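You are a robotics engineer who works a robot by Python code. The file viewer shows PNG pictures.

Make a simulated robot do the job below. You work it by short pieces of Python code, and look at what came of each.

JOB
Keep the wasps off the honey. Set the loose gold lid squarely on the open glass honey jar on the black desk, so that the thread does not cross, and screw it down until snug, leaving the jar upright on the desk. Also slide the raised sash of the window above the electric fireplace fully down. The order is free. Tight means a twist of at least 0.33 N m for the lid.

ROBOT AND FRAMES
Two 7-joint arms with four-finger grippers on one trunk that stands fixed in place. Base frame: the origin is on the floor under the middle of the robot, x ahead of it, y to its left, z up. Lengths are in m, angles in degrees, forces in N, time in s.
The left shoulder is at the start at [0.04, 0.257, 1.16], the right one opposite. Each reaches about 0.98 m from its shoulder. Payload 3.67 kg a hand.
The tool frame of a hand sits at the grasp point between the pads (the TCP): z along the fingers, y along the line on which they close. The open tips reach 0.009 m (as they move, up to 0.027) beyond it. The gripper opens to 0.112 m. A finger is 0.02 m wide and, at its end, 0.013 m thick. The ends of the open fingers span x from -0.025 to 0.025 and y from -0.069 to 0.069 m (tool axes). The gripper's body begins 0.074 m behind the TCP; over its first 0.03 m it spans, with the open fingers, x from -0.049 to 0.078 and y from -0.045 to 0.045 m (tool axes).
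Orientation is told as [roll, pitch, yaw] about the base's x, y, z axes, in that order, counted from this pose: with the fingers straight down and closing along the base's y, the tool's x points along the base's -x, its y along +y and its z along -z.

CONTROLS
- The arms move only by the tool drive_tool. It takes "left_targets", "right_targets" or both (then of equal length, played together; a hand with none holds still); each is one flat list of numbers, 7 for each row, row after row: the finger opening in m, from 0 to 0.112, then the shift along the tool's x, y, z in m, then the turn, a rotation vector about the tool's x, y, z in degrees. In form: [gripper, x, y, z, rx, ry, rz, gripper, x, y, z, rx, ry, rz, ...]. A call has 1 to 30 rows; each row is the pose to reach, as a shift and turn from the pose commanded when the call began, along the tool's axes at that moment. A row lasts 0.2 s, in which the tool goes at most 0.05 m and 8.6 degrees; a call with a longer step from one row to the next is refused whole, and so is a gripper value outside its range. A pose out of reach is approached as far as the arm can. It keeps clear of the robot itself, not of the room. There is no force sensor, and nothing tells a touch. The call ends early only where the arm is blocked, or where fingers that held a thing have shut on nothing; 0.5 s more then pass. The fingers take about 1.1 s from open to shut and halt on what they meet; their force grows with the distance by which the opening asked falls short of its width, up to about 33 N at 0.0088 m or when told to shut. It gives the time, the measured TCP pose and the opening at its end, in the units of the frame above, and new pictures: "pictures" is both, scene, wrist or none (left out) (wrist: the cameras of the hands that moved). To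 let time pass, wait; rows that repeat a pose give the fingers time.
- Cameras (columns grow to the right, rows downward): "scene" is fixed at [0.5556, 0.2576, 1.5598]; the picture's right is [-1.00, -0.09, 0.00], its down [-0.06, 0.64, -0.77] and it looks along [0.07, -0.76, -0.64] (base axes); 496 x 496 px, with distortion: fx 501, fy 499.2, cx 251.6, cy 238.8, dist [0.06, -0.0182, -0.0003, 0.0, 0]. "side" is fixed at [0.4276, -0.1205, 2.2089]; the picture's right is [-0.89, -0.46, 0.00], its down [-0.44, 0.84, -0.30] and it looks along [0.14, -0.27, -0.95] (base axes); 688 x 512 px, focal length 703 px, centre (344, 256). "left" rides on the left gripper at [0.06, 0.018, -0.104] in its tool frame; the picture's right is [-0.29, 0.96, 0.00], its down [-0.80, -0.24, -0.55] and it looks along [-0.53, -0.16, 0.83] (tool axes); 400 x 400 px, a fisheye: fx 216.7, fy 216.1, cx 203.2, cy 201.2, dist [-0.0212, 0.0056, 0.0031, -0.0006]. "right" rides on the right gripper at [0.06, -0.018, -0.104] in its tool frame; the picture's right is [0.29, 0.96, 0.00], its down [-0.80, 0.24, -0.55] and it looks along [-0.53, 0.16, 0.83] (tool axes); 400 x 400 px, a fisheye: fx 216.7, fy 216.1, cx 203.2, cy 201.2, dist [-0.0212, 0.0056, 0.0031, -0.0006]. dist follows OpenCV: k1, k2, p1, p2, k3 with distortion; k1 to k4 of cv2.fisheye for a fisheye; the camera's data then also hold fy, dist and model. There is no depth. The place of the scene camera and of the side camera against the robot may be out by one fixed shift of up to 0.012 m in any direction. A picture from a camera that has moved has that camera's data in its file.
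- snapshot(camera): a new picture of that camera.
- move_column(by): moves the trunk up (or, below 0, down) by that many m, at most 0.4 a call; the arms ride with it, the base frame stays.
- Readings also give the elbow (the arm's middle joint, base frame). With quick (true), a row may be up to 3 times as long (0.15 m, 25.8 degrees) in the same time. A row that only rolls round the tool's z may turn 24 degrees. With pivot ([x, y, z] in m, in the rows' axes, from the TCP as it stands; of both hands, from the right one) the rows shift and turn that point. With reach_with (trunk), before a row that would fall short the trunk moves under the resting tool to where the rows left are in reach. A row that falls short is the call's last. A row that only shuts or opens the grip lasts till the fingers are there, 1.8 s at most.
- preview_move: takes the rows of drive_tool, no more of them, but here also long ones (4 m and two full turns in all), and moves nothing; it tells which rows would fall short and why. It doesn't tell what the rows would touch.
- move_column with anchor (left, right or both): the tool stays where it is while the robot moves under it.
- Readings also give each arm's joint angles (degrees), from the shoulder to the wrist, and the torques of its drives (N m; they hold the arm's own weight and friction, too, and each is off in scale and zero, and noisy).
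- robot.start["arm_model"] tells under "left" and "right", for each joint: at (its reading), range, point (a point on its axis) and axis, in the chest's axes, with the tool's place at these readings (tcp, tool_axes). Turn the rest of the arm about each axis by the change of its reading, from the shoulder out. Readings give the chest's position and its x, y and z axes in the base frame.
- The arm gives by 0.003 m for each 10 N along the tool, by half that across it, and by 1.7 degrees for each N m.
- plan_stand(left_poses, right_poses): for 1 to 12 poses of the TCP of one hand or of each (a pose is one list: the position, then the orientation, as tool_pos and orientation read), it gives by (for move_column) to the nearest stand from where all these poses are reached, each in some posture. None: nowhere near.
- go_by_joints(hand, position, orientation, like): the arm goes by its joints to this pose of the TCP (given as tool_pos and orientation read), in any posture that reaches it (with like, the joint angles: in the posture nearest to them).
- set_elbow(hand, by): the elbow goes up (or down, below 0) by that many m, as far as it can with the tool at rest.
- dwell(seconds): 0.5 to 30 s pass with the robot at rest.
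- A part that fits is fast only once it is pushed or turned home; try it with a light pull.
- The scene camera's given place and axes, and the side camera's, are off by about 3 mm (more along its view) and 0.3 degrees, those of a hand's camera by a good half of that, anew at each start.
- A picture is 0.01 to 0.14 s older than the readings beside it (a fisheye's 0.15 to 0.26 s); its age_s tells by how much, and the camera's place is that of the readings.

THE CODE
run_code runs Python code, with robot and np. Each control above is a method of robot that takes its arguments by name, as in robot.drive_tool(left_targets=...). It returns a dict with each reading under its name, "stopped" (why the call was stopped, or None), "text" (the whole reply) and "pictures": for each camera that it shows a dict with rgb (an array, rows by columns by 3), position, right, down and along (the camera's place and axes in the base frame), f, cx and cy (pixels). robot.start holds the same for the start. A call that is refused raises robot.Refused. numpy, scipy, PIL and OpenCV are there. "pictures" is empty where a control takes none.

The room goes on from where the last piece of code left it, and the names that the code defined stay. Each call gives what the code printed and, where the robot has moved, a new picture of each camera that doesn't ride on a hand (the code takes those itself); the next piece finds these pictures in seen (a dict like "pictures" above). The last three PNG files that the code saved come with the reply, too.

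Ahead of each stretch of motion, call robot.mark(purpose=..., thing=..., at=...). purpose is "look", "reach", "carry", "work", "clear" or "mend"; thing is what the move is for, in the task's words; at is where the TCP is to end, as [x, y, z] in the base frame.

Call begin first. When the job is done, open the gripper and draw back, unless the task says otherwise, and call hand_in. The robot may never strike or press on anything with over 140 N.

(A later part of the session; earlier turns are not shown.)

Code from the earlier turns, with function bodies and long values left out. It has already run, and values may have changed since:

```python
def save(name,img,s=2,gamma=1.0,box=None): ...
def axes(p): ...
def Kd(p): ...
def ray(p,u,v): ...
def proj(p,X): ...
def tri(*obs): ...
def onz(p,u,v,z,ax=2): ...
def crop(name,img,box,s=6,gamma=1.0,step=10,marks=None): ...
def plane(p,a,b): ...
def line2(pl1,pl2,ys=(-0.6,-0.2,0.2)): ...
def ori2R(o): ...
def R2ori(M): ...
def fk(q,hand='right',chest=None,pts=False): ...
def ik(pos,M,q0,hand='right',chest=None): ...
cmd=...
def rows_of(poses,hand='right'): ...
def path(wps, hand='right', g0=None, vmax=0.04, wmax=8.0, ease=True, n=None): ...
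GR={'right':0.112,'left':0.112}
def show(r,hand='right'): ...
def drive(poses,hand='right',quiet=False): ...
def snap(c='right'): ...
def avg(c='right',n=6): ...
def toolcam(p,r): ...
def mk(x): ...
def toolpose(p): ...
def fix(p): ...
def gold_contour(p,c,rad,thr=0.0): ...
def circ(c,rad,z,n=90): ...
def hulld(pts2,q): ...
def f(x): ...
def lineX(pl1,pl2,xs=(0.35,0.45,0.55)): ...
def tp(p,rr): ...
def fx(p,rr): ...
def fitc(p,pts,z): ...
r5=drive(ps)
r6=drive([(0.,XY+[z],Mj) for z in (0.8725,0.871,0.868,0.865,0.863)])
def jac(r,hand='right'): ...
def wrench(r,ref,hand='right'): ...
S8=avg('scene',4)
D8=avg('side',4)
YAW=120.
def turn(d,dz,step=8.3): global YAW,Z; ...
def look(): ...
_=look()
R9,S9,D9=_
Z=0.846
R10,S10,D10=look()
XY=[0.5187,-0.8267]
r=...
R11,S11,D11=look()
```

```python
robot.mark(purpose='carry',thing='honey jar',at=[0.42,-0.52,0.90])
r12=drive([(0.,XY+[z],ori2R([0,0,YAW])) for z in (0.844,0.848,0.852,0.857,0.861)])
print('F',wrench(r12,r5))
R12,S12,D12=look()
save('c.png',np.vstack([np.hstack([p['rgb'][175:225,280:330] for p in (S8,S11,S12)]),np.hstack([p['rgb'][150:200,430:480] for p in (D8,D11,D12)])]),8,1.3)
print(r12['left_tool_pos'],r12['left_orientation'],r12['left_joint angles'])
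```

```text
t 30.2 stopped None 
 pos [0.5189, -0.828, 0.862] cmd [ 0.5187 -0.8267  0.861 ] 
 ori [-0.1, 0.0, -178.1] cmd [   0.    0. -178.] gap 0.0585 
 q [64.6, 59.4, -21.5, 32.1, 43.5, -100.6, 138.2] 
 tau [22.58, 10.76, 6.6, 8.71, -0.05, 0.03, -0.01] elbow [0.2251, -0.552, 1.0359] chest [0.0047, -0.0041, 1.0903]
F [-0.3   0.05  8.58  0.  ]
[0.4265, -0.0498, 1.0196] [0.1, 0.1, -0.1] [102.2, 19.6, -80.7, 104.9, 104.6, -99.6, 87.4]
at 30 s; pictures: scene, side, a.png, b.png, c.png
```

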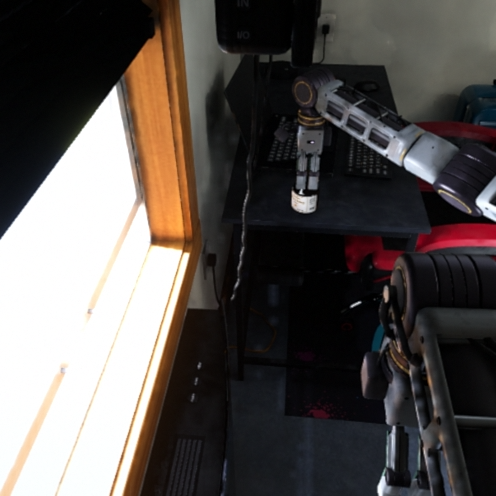

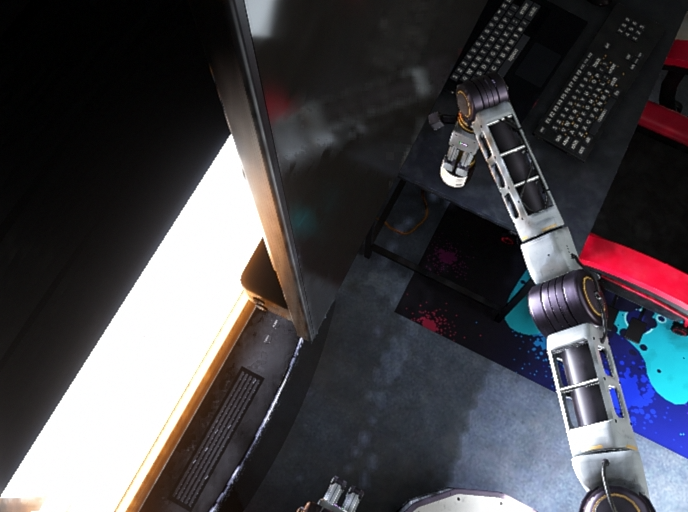

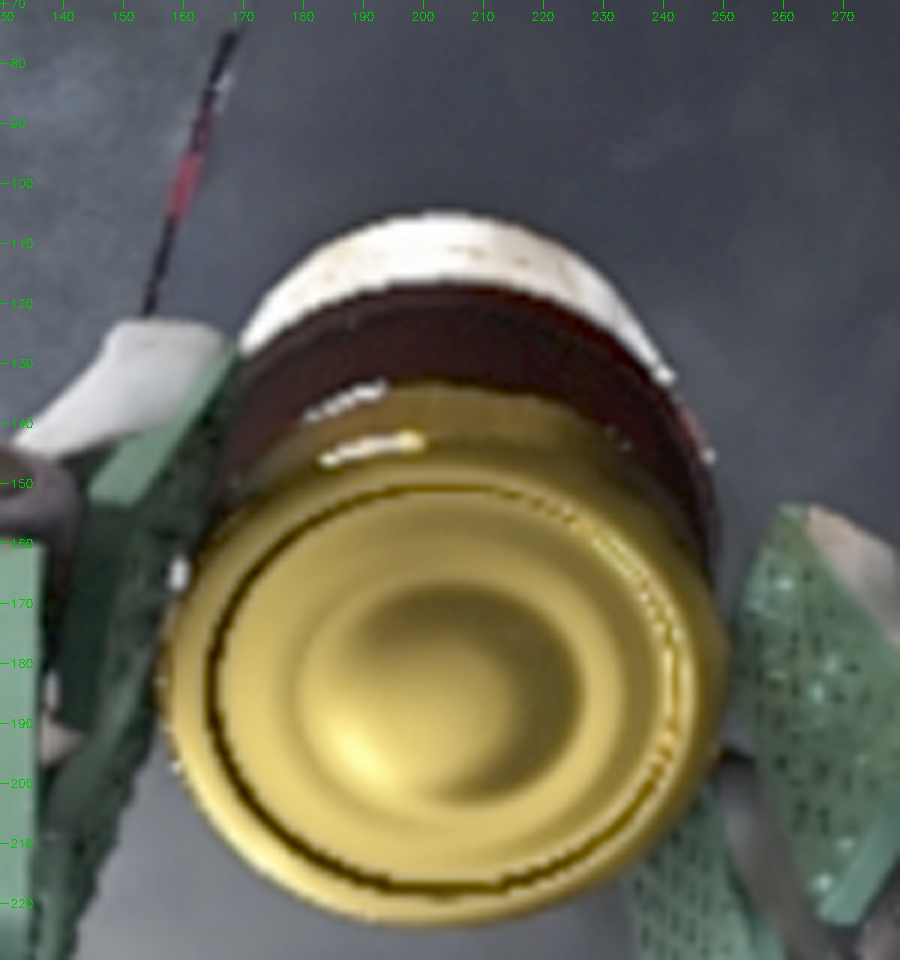

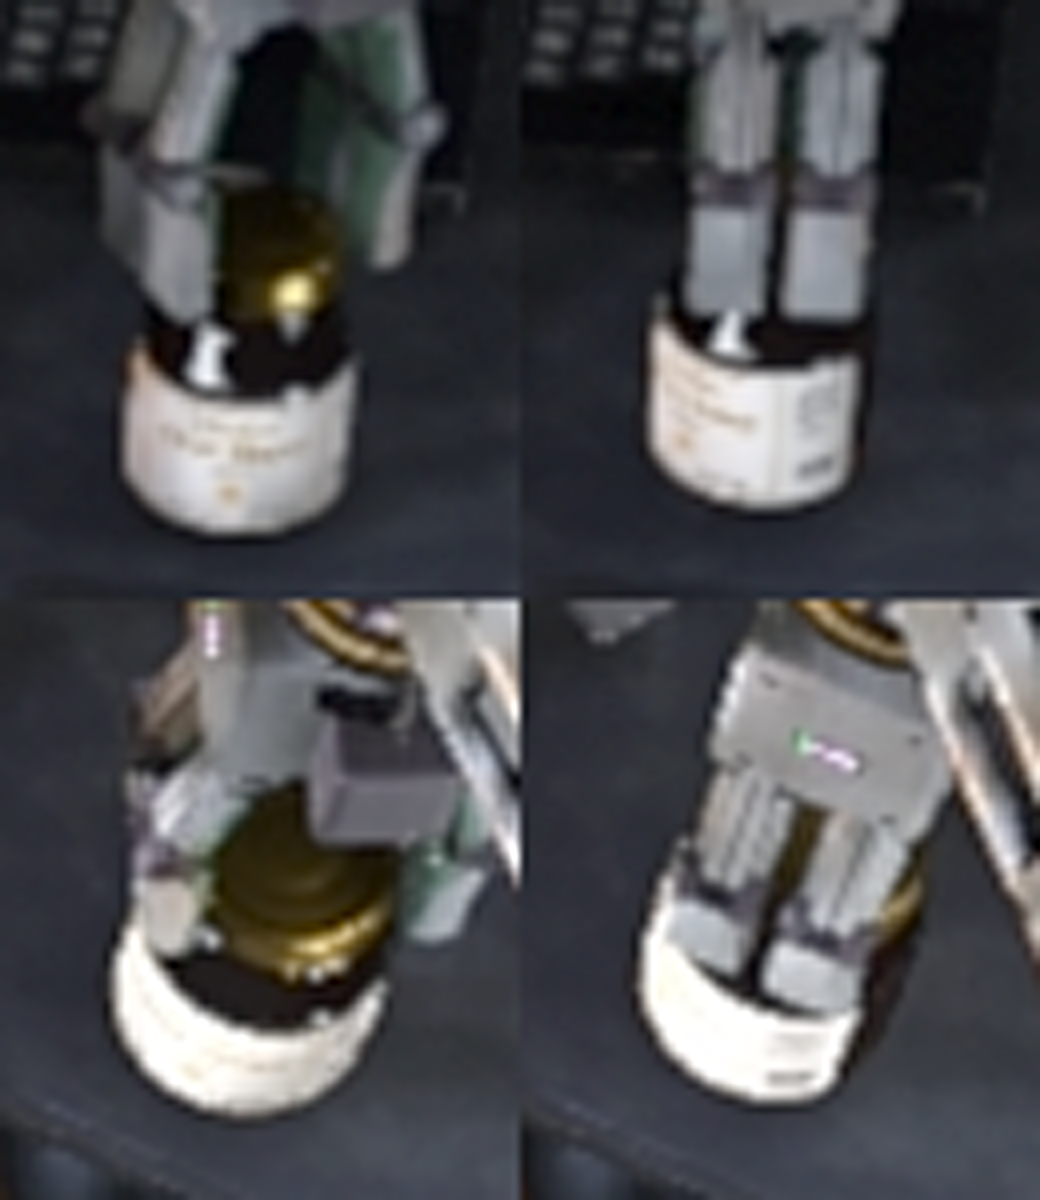

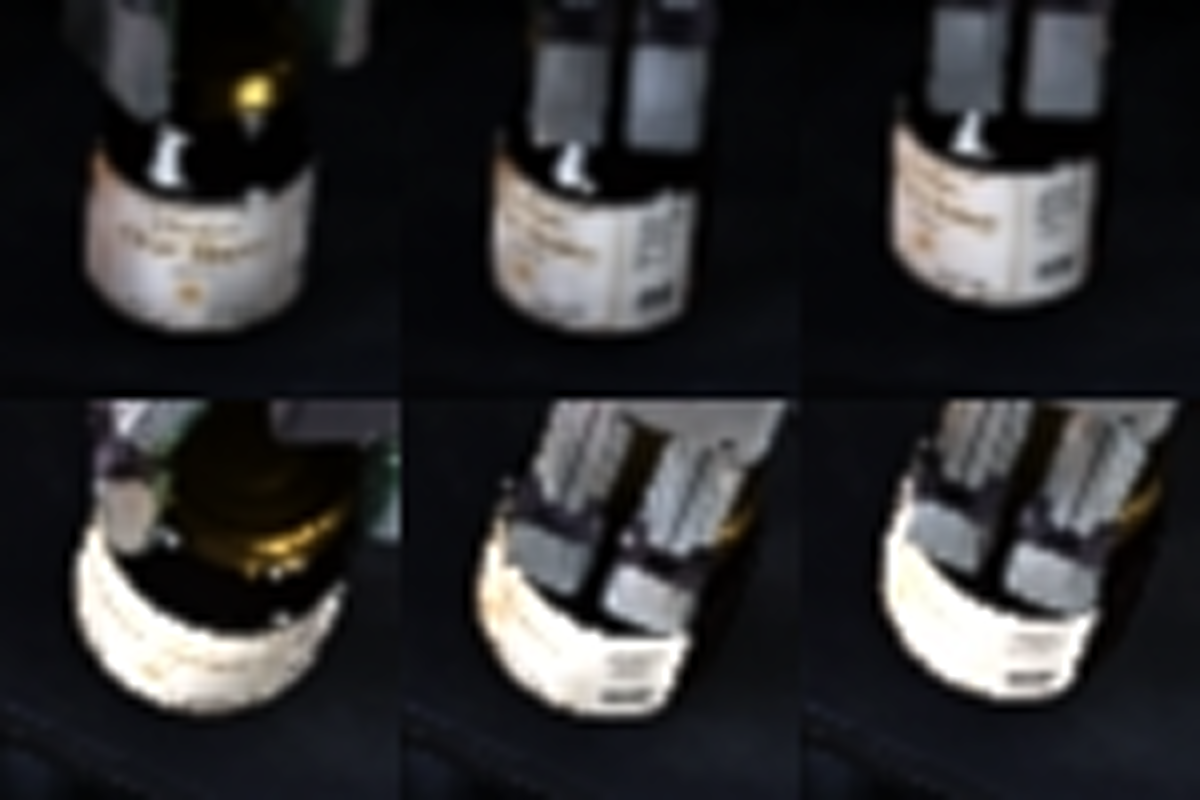

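```python
cmd['left']=[np.array([0.4267,-0.0497,1.0190]),ori2R([0.05,0.1,-0.1])]
MEET=np.array([0.42,-0.52,0.90]);ML=ori2R([0,-90,-65]);zl=ML[:,2];print(ML.round(2))
LG=MEET-[0,0,0.076]
def both(wl,wr,vl=0.04,vr=0.03):
    n=max(len(path(wl,'left',vmax=vl)),len(path(wr,'right',vmax=vr)))
    while True:
        a=path(wl,'left',vmax=vl,n=n);b=path(wr,'right',vmax=vr,n=n)
        if len(a)==len(b): return a,b
        n=max(len(a),len(b))
pl,pr=both([(0.112,LG-0.11*zl,ML)],[(0.,[0.50,-0.79,0.885],ori2R([0,0,-163])),(0.,MEET,ori2R([0,0,-85]))])
print(len(pl),robot.preview_move(left_targets=rows_of(pl+[(0.112,LG,ML),(0.072,LG,ML),(0.072,LG,ML)],'left'),right_targets=rows_of(pr+[pr[-1]]*2+[(0.,MEET,ori2R([0,0,-135]))]))['text'])
q=np.array(r12['left_joint angles'])
for g,p,M in pl+[(0.112,LG,ML)]:
    q,e=ik(p,M,q,'left',r12['chest position']);print(q.round(0),round(e,2),fk(q,'left',r12['chest position'],True)[2][3][0].round(2))
q=np.array(r12['right_joint angles'])
for g,p,M in pr:
    q,e=ik(p,M,q,'right',r12['chest position'])
print(q.round(0))
```

```text
[[-0.    0.91  0.42]
 [ 0.    0.42 -0.91]
 [-1.   -0.   -0.  ]]
14 left hand would fall short: row 15, 16, 17 (row 15: the arm would meet the robot's body; short by 0.04 m and 0.0 degrees; no clear posture reaches the last pose from here; with reach_with the robot looks for a place from which the rows are in reach)
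[102.  19. -81. 106. 101. -97.  87.] 0.0 [0.38 0.34 1.16]
[101.  17. -82. 109.  94. -91.  87.] 0.0 [0.38 0.33 1.16]
[100.  16. -84. 112.  86. -85.  88.] 0.0 [0.38 0.32 1.15]
[ 99.  14. -86. 115.  77. -79.  89.] 0.0 [0.38 0.31 1.15]
[ 98.  12. -89. 116.  67. -74.  91.] 0.0 [0.39 0.29 1.14]
[ 96.   9. -93. 117.  56. -70.  93.] 0.0 [0.39 0.28 1.13]
[ 94.   6. -96. 117.  44. -66.  96.] 0.0 [0.39 0.26 1.11]
[  92.    3. -100.  115.   32.  -63.   98.] 0.0 [0.39 0.24 1.1 ]
[  88.    0. -103.  113.   19.  -60.  101.] 0.0 [0.39 0.23 1.07]
[  85.   -3. -106.  108.    6.  -56.  104.] 0.0 [0.39 0.21 1.05]
[  81.   -6. -109.  103.   -8.  -53.  107.] 0.0 [0.38 0.19 1.02]
[  76.   -9. -112.   96.  -22.  -49.  112.] 0.0 [0.37 0.17 1.  ]
[  73.  -12. -114.   89.  -34.  -46.  117.] 0.0 [0.36 0.15 0.98]
[  72.  -13. -115.   86.  -39.  -45.  120.] 0.0 [0.35 0.14 0.97]
[ 47. -23. -90.  60. -54. -20. 103.] 13.02 [0.27 0.09 0.88]
[  -6.   68.   24.  115.   75. -114.  100.]
at 30 s; pictures: scene, side
```

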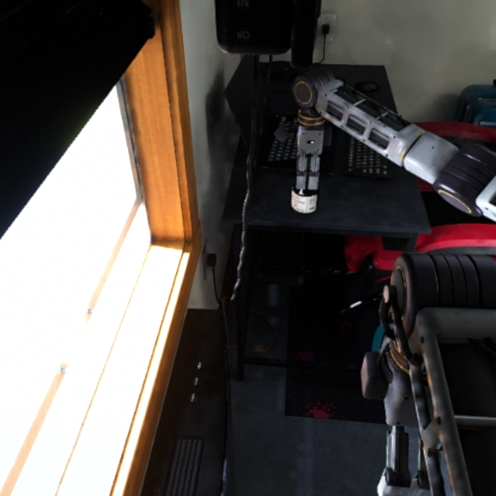

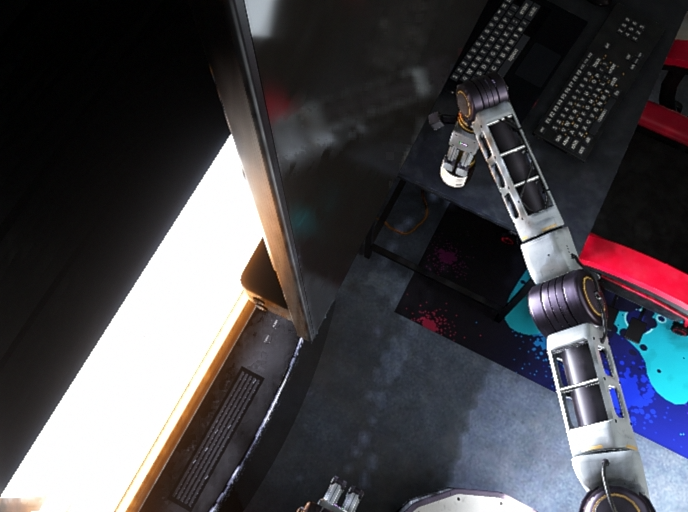

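```python
for my,h in ((-0.46,-80),(-0.42,-75),(-0.38,-75)):
    MEET=np.array([0.43,my,0.90]);ML=ori2R([0,-90,h]);zl=ML[:,2];LG=MEET-[0,0,0.076]
    pl,pr=both([(0.112,LG-0.10*zl,ML)],[(0.,[0.50,-0.79,0.885],ori2R([0,0,-163])),(0.,MEET,ori2R([0,0,-75]))])
    print(my,h,len(pl),robot.preview_move(left_targets=rows_of(pl+[(0.112,LG,ML),(0.072,LG,ML),(0.072,LG,ML)],'left'),right_targets=rows_of(pr+[pr[-1]]*2+[(0.,MEET,ori2R([0,0,-125]))]))['text'])
    q=np.array(r12['left_joint angles'])
    for g,p,M in pl+[(0.112,LG-0.05*zl,ML),(0.112,LG,ML)]: q,e=ik(p,M,q,'left',r12['chest position'])
    print(q.round(0),round(e,2),fk(q,'left',r12['chest position'],True)[2][3][0].round(2))
    q=np.array(r12['right_joint angles'])
    for g,p,M in pr: q,e=ik(p,M,q,'right',r12['chest position'])
    print(q.round(0))
```

```text
-0.46 -80 15 every row is in reach
[ 60. -13. -98.  66. -94. -13. 158.] 0.0 [0.33 0.14 0.92]
[   2.   72.   11.  119.   80. -110.  101.]
-0.42 -75 17 every row is in reach
[ 44.  -6. -82.  77. -43.  -5.  85.] 0.0 [0.28 0.18 0.84]
[  11.   71.    1.  122.   80. -111.  107.]
-0.38 -75 18 every row is in reach
[ 44.   0. -83.  85. -39.  -6.  82.] 0.0 [0.29 0.23 0.84]
[  20.   66.   -7.  124.   79. -114.  112.]
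at 30 s; pictures: scene, side
```

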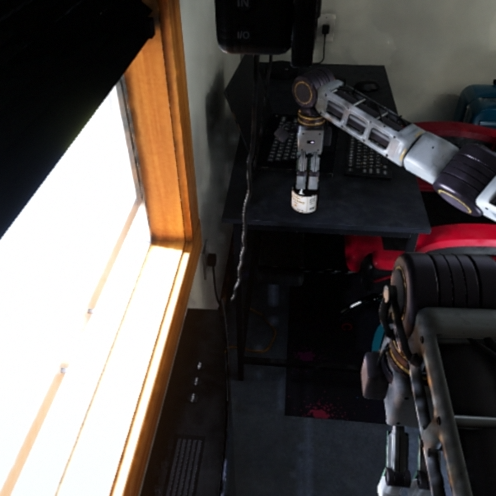

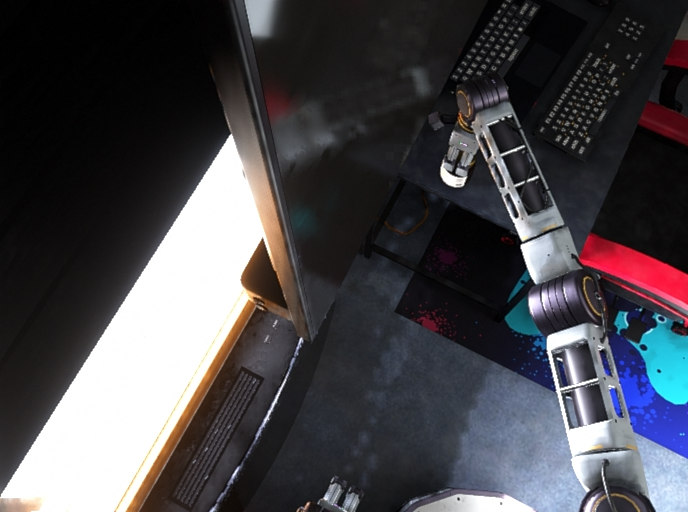

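```python
MEET=np.array([0.43,-0.42,0.90]);ML=ori2R([0,-90,-65]);zl=ML[:,2];LG=MEET-[0,0,0.076]
pl,pr=both([(0.112,LG-0.09*zl,ML)],[(0.,[0.50,-0.79,0.885],ori2R([0,0,-163])),(0.,MEET,ori2R([0,0,-65]))])
t=robot.preview_move(left_targets=rows_of(pl+[(0.112,LG,ML),(0.072,LG+0.015*zl,ML),(0.072,LG,ML)],'left'),right_targets=rows_of(pr+[pr[-1]]*2+[(0.,MEET,ori2R([0,0,-120]))]))['text'];print(t)
def drive2(pl,pr):
    r=robot.drive_tool(left_targets=rows_of(pl,'left'),right_targets=rows_of(pr,'right'))
    for h,p in (('left',pl),('right',pr)):
        cmd[h]=[np.array(p[-1][1],float),p[-1][2]];GR[h]=p[-1][0];show(r,h)
    if r['stopped']: print(r['text'])
    return r
if t.startswith('every'):
    robot.mark(purpose='carry',thing='honey jar',at=MEET.tolist())
    r13=drive2(pl,pr)
    L13=avg('left',3);R13=avg('right',3)
    crop('a.png',L13['rgb'],(0,0,400,400),2.5,0.7,step=20);crop('b.png',R13['rgb'],(0,0,400,400),2.5,0.7,step=20)
```

```text
every row is in reach
code32:8: UserWarning: Gimbal lock detected. Setting third angle to zero since it is not possible to uniquely determine all angles.
  cmd[h]=[np.array(p[-1][1],float),p[-1][2]];GR[h]=p[-1][0];show(r,h)
t 34.7 stopped None 
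 pos [0.3916, -0.3377, 0.8264] cmd [ 0.392  -0.3384  0.824 ] 
 ori [-88.5, -89.7, 23.5] cmd [-65. -90.   0.] gap 0.1122 
 q [68.6, 2.3, -110.5, 99.6, -44.1, -42.7, 114.3] 
 tau [18.95, -5.29, 11.79, 4.38, -0.84, -1.03, 0.06] elbow [0.3642, 0.2401, 0.9529] chest [0.0036, -0.0031, 1.0884]
t 34.7 stopped None 
 pos [0.4314, -0.4217, 0.8998] cmd [ 0.43 -0.42  0.9 ] 
 ori [-0.3, 0.1, -65.4] cmd [  0.   0. -65.] gap 0.0577 
 q [18.4, 87.8, -12.5, 122.3, 91.2, -96.3, 98.4] 
 tau [14.68, 14.46, 15.5, -0.75, -0.18, -0.13, 0.03] elbow [0.076, -0.6073, 1.082] chest [0.0036, -0.0031, 1.0884]
at 35 s; pictures: scene, side, a.png, b.png
```

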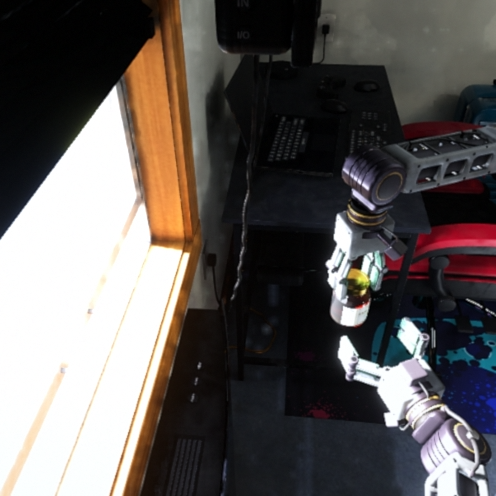

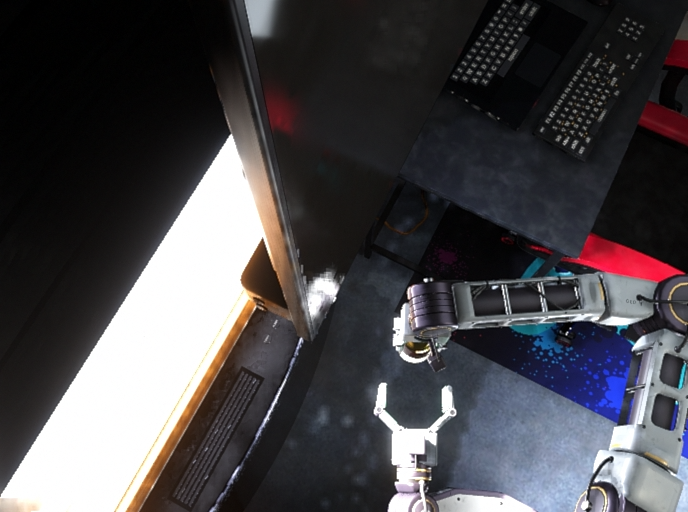

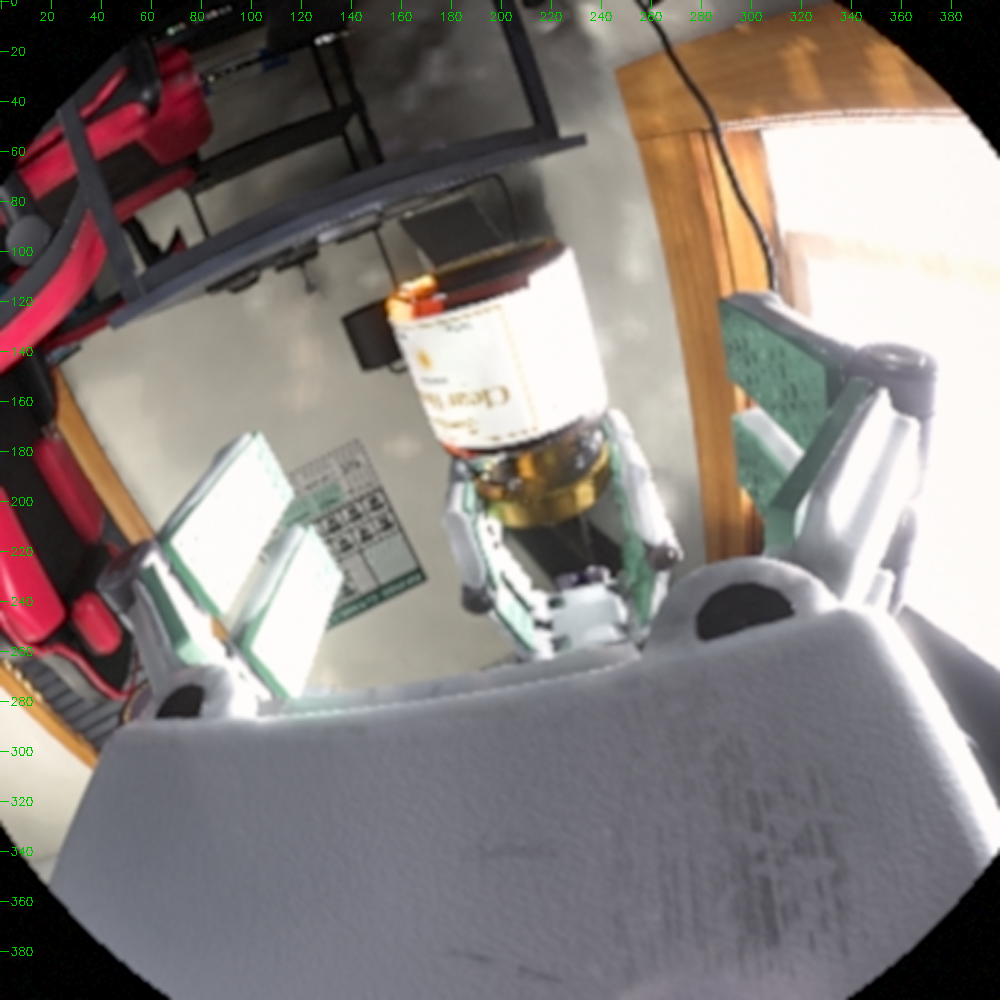

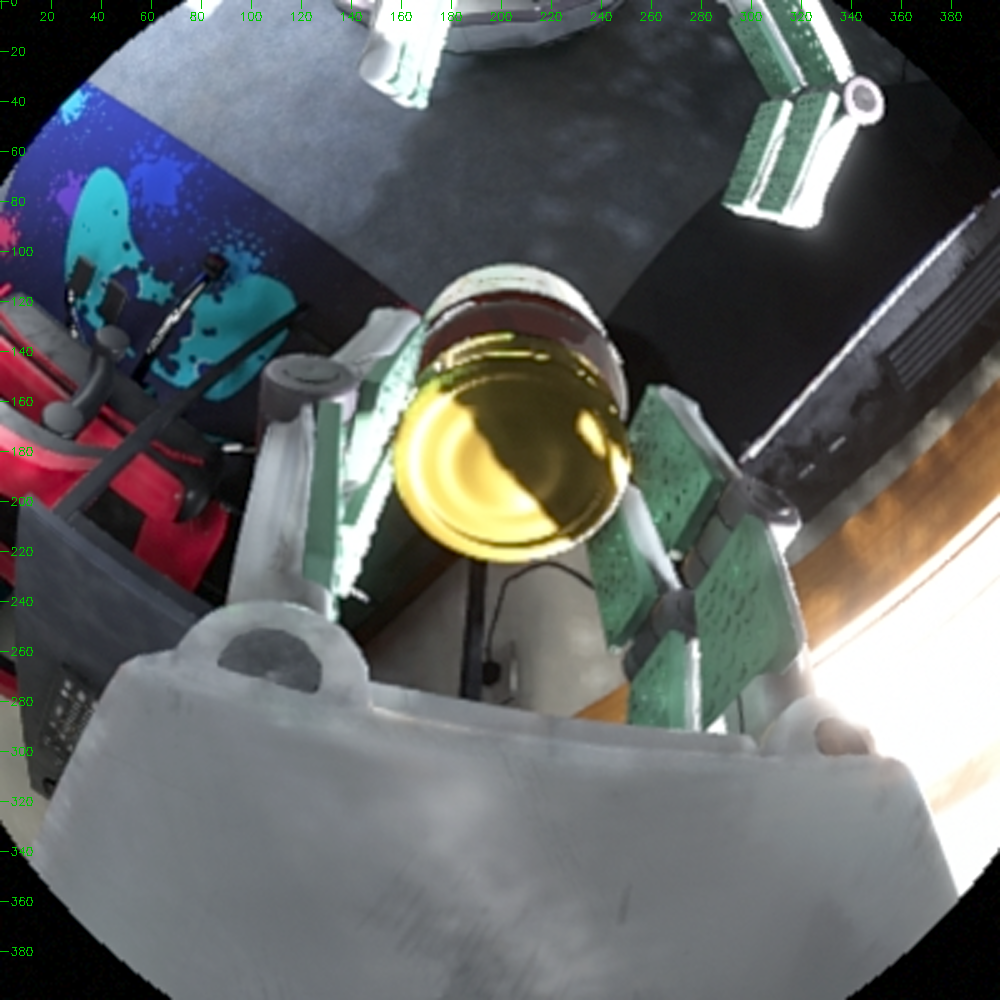

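```python
import warnings;warnings.filterwarnings('ignore')
F13=fx(R13,r13);tr,Mr=tp(R13,r13);print(tr)
jc=np.vstack([circ([0,0],0.0355,0.099,40),circ([0,0],0.0355,0.049,40),circ([0,0],0.029,0.0105,40),circ([0,0],0.029,0.0245,40)])@Mr.T+tr
crop('a.png',L13['rgb'],(140,80,290,250),6,1.0,marks=proj(L13,jc))
tl=np.array(r13['left_tool_pos']);Ml=ori2R(r13['left_orientation'])
tips=np.array([[x,y,0.009] for x in (.025,.005,-.005,-.025) for y in (-.056,.056)])@Ml.T+tl
crop('b.png',R13['rgb'],(130,0,350,130),5,1.0,marks=proj(F13,tips))
crop('c.png',L13['rgb'],(70,20,400,260),3,2.0,step=20,marks=proj(L13,tips))
print(Ml.T@(tr+Mr@[0,0,0.076]-tl))
```

```text
[ 0.43088295 -0.42112832  0.89875141]
[3.63512688e-03 3.95811800e-06 9.21932058e-02]
at 35 s; pictures: a.png, b.png, c.png
```

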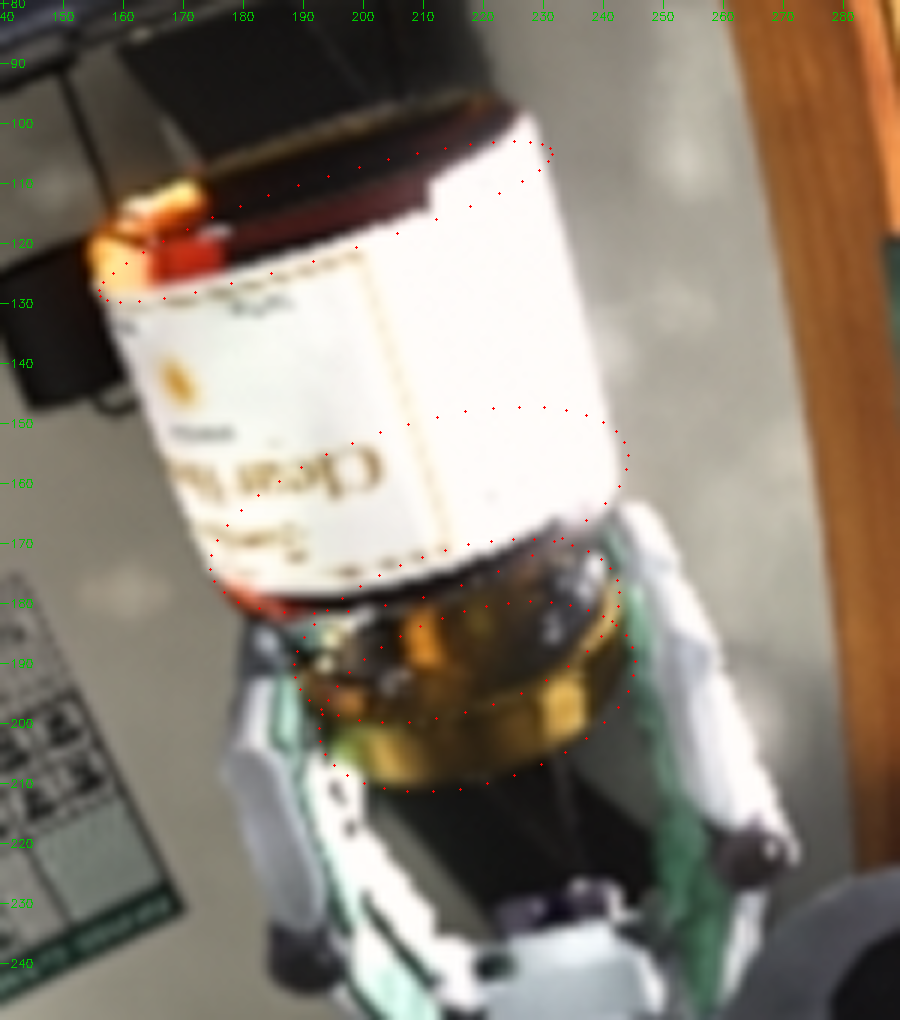

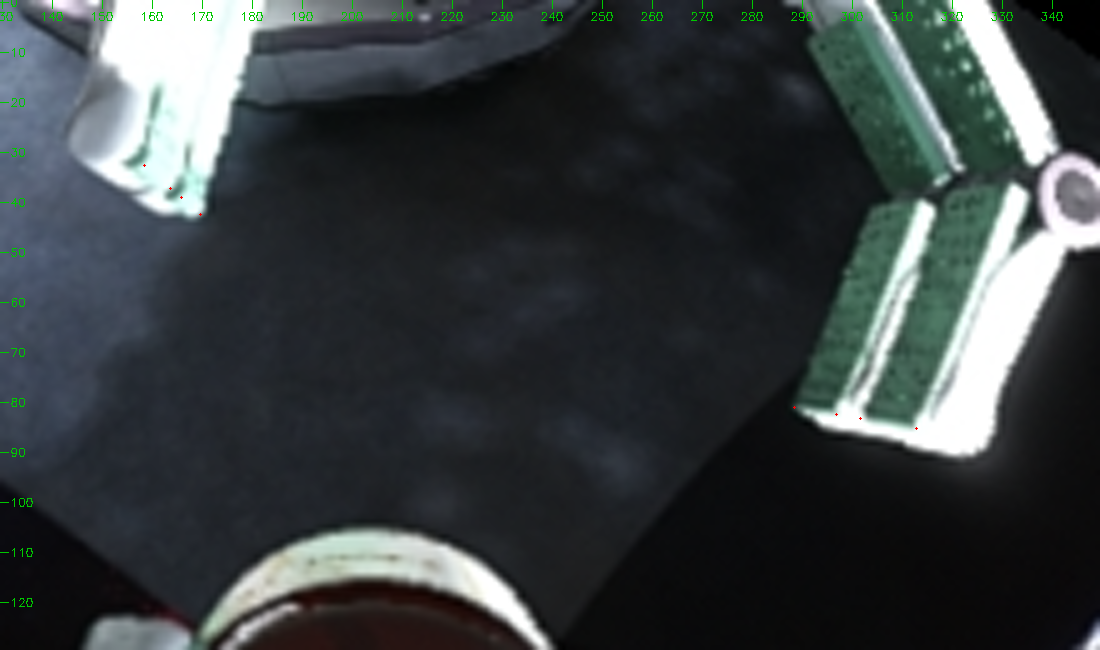

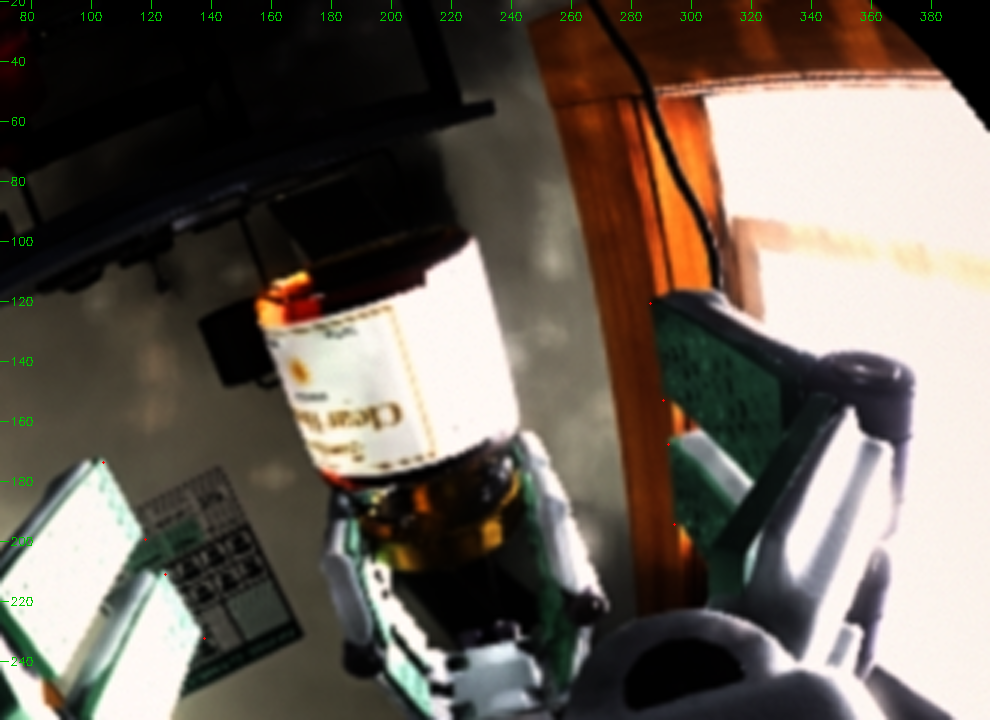

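```python
LGc=cmd['left'][0]+ML@[0.003,-0.0003,0.094]
robot.mark(purpose='reach',thing='honey jar',at=LGc.round(3).tolist())
ps=path([(0.105,LGc-0.03*zl,ML),(0.088,LGc,ML)],'left',vmax=0.022);ps.append((0.0,LGc,ML))
r14=drive(ps,'left');show(r14)
L14=avg('left',3);R14=avg('right',3)
crop('a.png',L14['rgb'],(0,0,400,400),2.5,1,step=20);crop('b.png',R14['rgb'],(100,30,320,250),4,1,step=20)
```

```text
t 37.4 stopped None 
 pos [0.4309, -0.4238, 0.8225] cmd [ 0.4314 -0.4238  0.821 ] 
 ori [114.4, -89.8, -179.2] cmd [-65. -90.   0.] gap 0.0674 
 q [66.5, -10.6, -107.5, 79.5, -45.2, -35.5, 118.3] 
 tau [19.59, -8.68, 12.0, 4.6, -0.69, -1.13, 0.11] elbow [0.3481, 0.1618, 0.9476] chest [0.0037, -0.0036, 1.0882]
t 37.4 stopped None 
 pos [0.4316, -0.4221, 0.9002] cmd [ 0.43 -0.42  0.9 ] 
 ori [-0.2, 0.0, -65.2] cmd [  0.   0. -65.] gap 0.0577 
 q [18.4, 87.8, -12.4, 122.3, 91.2, -96.3, 98.1] 
 tau [14.93, 14.99, 15.72, -1.3, -0.15, 0.2, -0.12] elbow [0.076, -0.6073, 1.082] chest [0.0037, -0.0036, 1.0882]
at 37 s; pictures: scene, side, a.png, b.png
```

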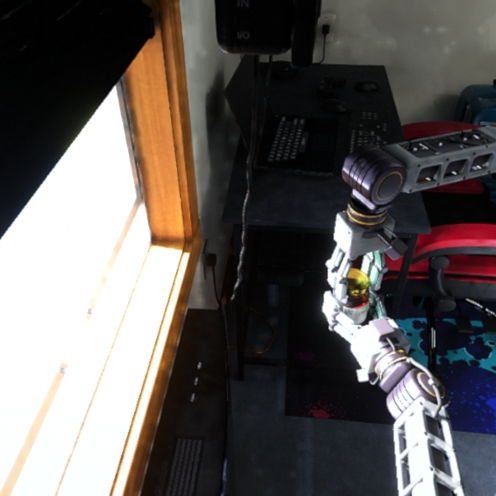

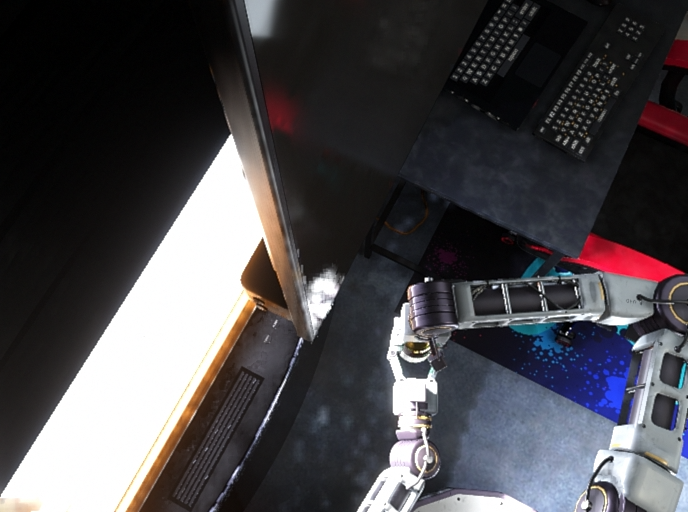

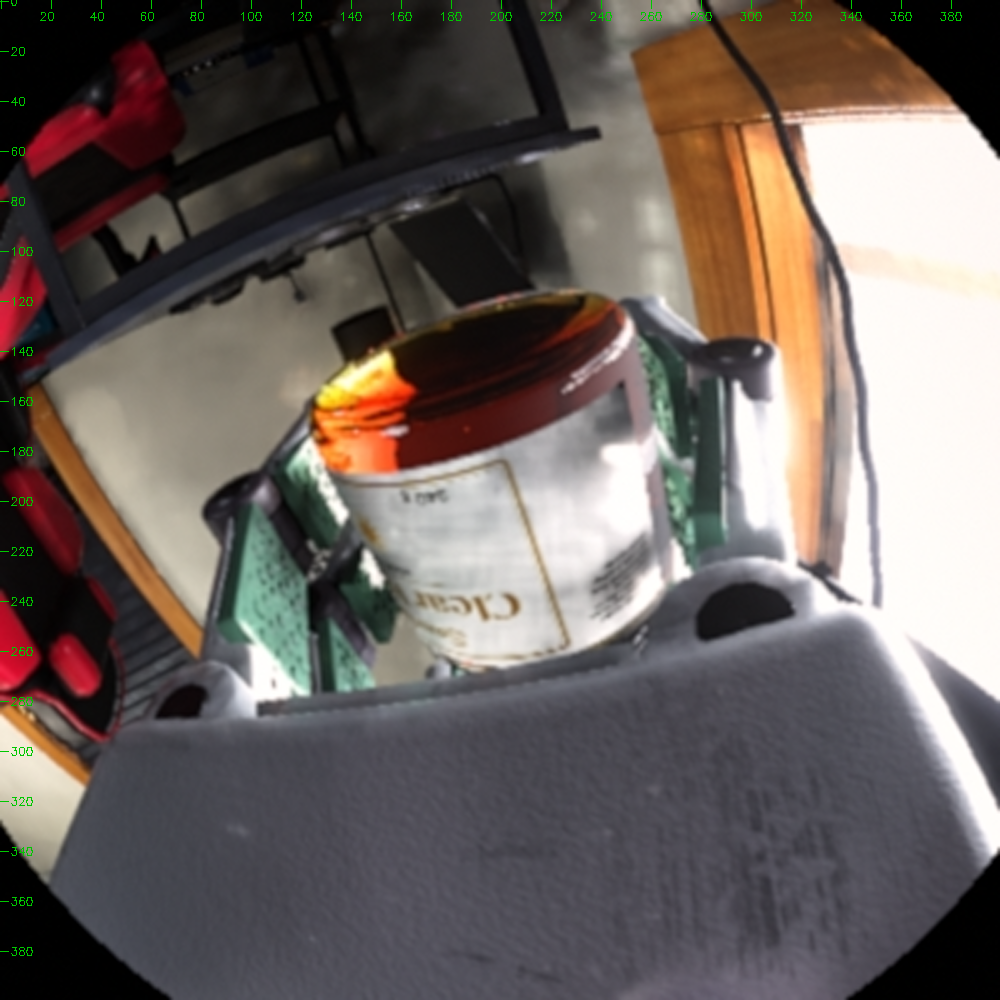

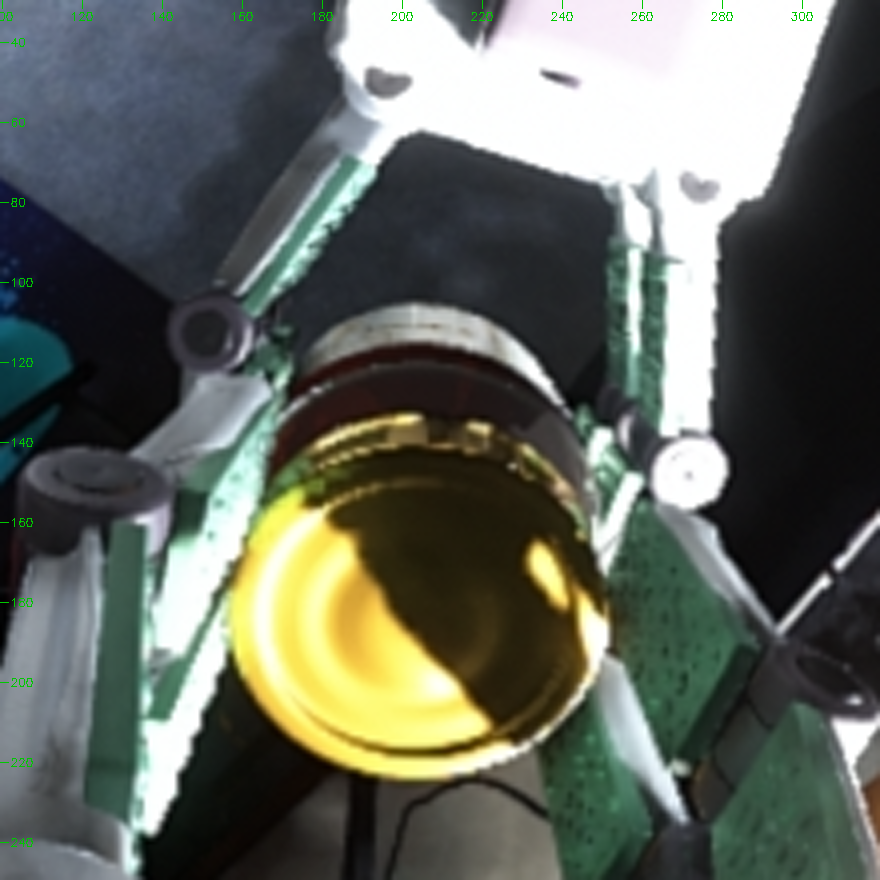

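```python
robot.mark(purpose='work',thing='gold lid',at=MEET.tolist())
YAW=-65.
def tw(d):
    global YAW
    n=int(np.ceil(abs(d)/3))
    r=drive([(0.,MEET,ori2R([0,0,YAW-d*(i+1)/n])) for i in range(n)],quiet=True);YAW-=d
    print('yaw',YAW,r['right_orientation'],r['right_tool_pos'],'gap',r['right_finger_gap'],'q7',r['right_joint angles'][6],'tau',r['right_joint torques'][4:],'| L',r['left_joint torques'],r['left_tool_pos'],r['stopped'])
    return r
d=6
for k in range(6):
    r=tw(d);t7=r['right_joint torques'][6]
    if r['stopped'] or t7>0.52: break
    d=6 if t7<0.33 else 3
L15=avg('left',3);R15=avg('right',3)
save('a.png',np.hstack([p['rgb'][100:290,110:290] for p in (L14,L15)]),3);save('b.png',np.hstack([p['rgb'][70:240,120:290] for p in (R14,R15)]),3)
```

```text
yaw -71.0 [-0.2, 0.1, -70.3] [0.4316, -0.422, 0.9] gap 0.0575 q7 103.2 tau [0.1, 0.4, 0.36] | L [20.21, -9.17, 12.97, 4.88, -0.88, -1.6, 0.0] [0.4305, -0.4235, 0.8223] None
yaw -74.0 [-0.1, 0.2, -73.2] [0.4316, -0.4219, 0.9002] gap 0.0575 q7 106.1 tau [0.04, 0.6, 0.46] | L [21.1, -8.53, 13.29, 4.52, -1.17, -1.64, -0.01] [0.4301, -0.422, 0.8238] None
yaw -77.0 [-0.1, 0.3, -76.1] [0.431, -0.4223, 0.8999] gap 0.0575 q7 109.0 tau [-0.16, 0.31, 0.56] | L [20.96, -9.16, 12.27, 5.04, -1.01, -1.61, 0.06] [0.4308, -0.4234, 0.8244] None
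at 39 s; pictures: scene, side, a.png, b.png
```

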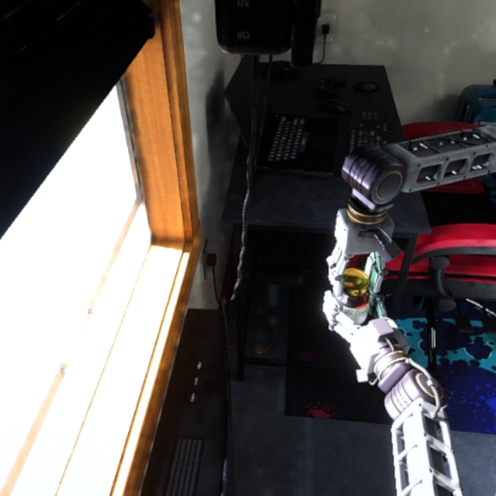

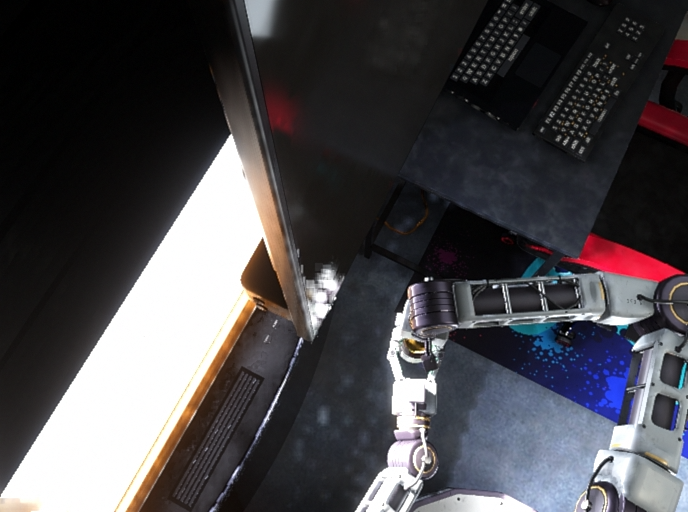

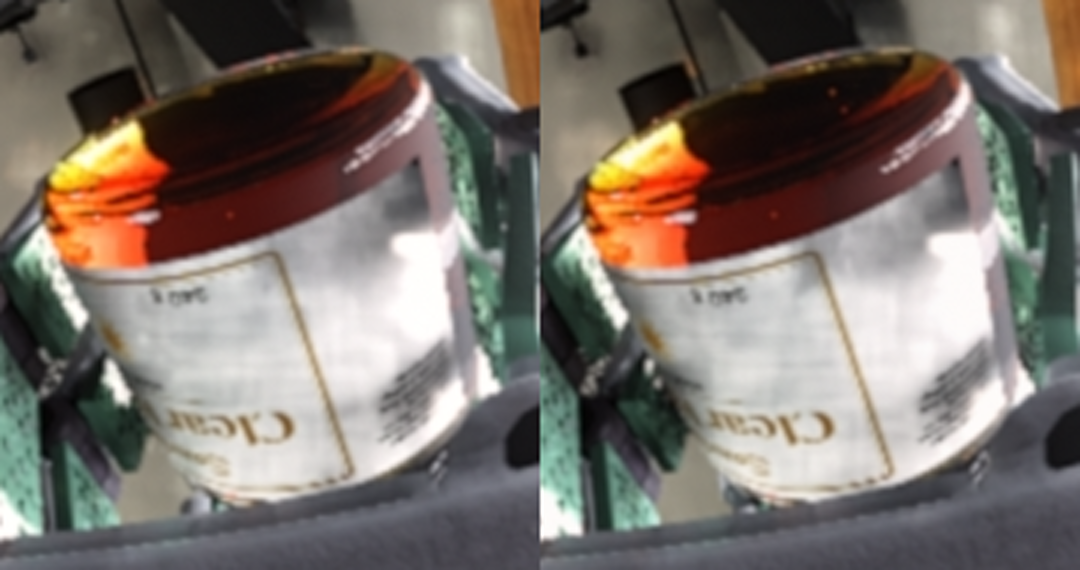

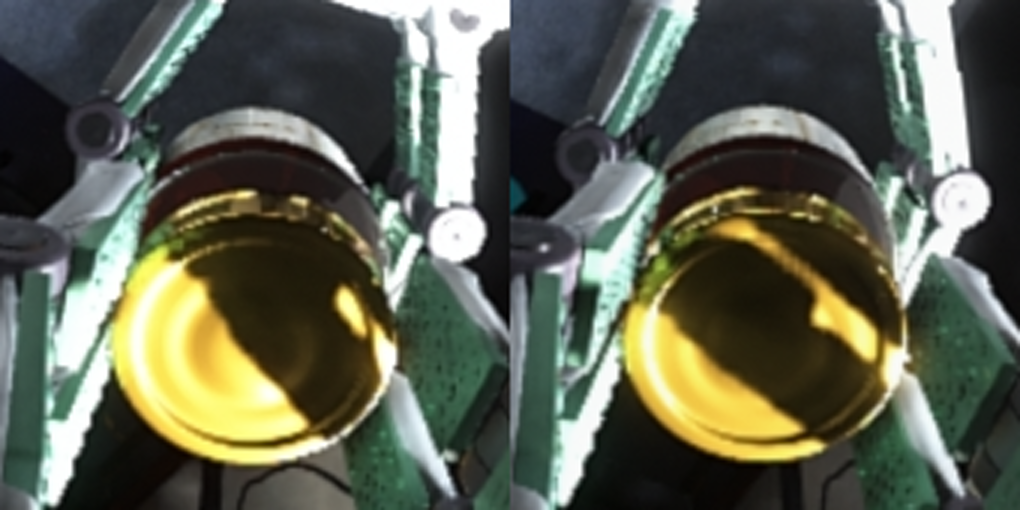

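```python
PARK=np.array([0.48,-0.06,0.88]);MP=ori2R([0,-65,-22])
robot.mark(purpose='clear',thing='honey jar',at=PARK.tolist())
r=drive([(0.105,LGc,ML)],'left',quiet=True);print(r['left_finger_gap'],r['right_finger_gap'],r['right_joint torques'])
XY=[0.518,-0.8262]
pl,pr=both([(0.112,LGc-0.05*zl,ML),(0.112,PARK,MP)],[(0.,MEET+0.04*zl,ori2R([0,0,-85])),(0.,[0.51,-0.80,0.885],ori2R([0,0,-144])),(0.,XY+[0.862],ori2R([0,0,-149]))],vl=0.035,vr=0.028)
t=robot.preview_move(left_targets=rows_of(pl,'left'),right_targets=rows_of(pr))['text'];print(len(pl),t)
if t.startswith('every'):
    robot.mark(purpose='carry',thing='honey jar',at=XY+[0.849])
    r16=drive2(pl,pr)
    R16,S16,D16=look();L16=avg('left',4)
    crop('c.png',L16['rgb'],(0,0,400,400),2.5,1,step=20)
```

```text
0.1048 0.0575 [15.1, 14.79, 15.43, -0.69, -0.06, -0.03, -0.06]
16 every row is in reach
t 44.6 stopped None 
 pos [0.4787, -0.0587, 0.8812] cmd [ 0.48 -0.06  0.88] 
 ori [0.4, -65.1, -22.4] cmd [  0. -65. -22.] gap 0.1119 
 q [80.3, 31.1, -101.5, 133.0, 6.6, -80.0, 92.1] 
 tau [19.14, -0.93, 10.69, 2.84, -1.35, -0.42, 0.11] elbow [0.3512, 0.4108, 1.0298] chest [0.005, -0.0035, 1.0893]
t 44.6 stopped None 
 pos [0.5181, -0.8257, 0.8632] cmd [ 0.518  -0.8262  0.862 ] 
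 ori [0.3, -0.1, -149.3] cmd [   0.    0. -149.] gap 0.0575 
 q [64.9, 60.8, -26.2, 33.1, 47.9, -100.0, 110.6] 
 tau [21.5, 11.79, 7.89, 8.26, -0.01, -0.03, 0.01] elbow [0.2192, -0.5566, 1.0375] chest [0.005, -0.0035, 1.0893]
at 45 s; pictures: scene, side, a.png, b.png, c.png
```

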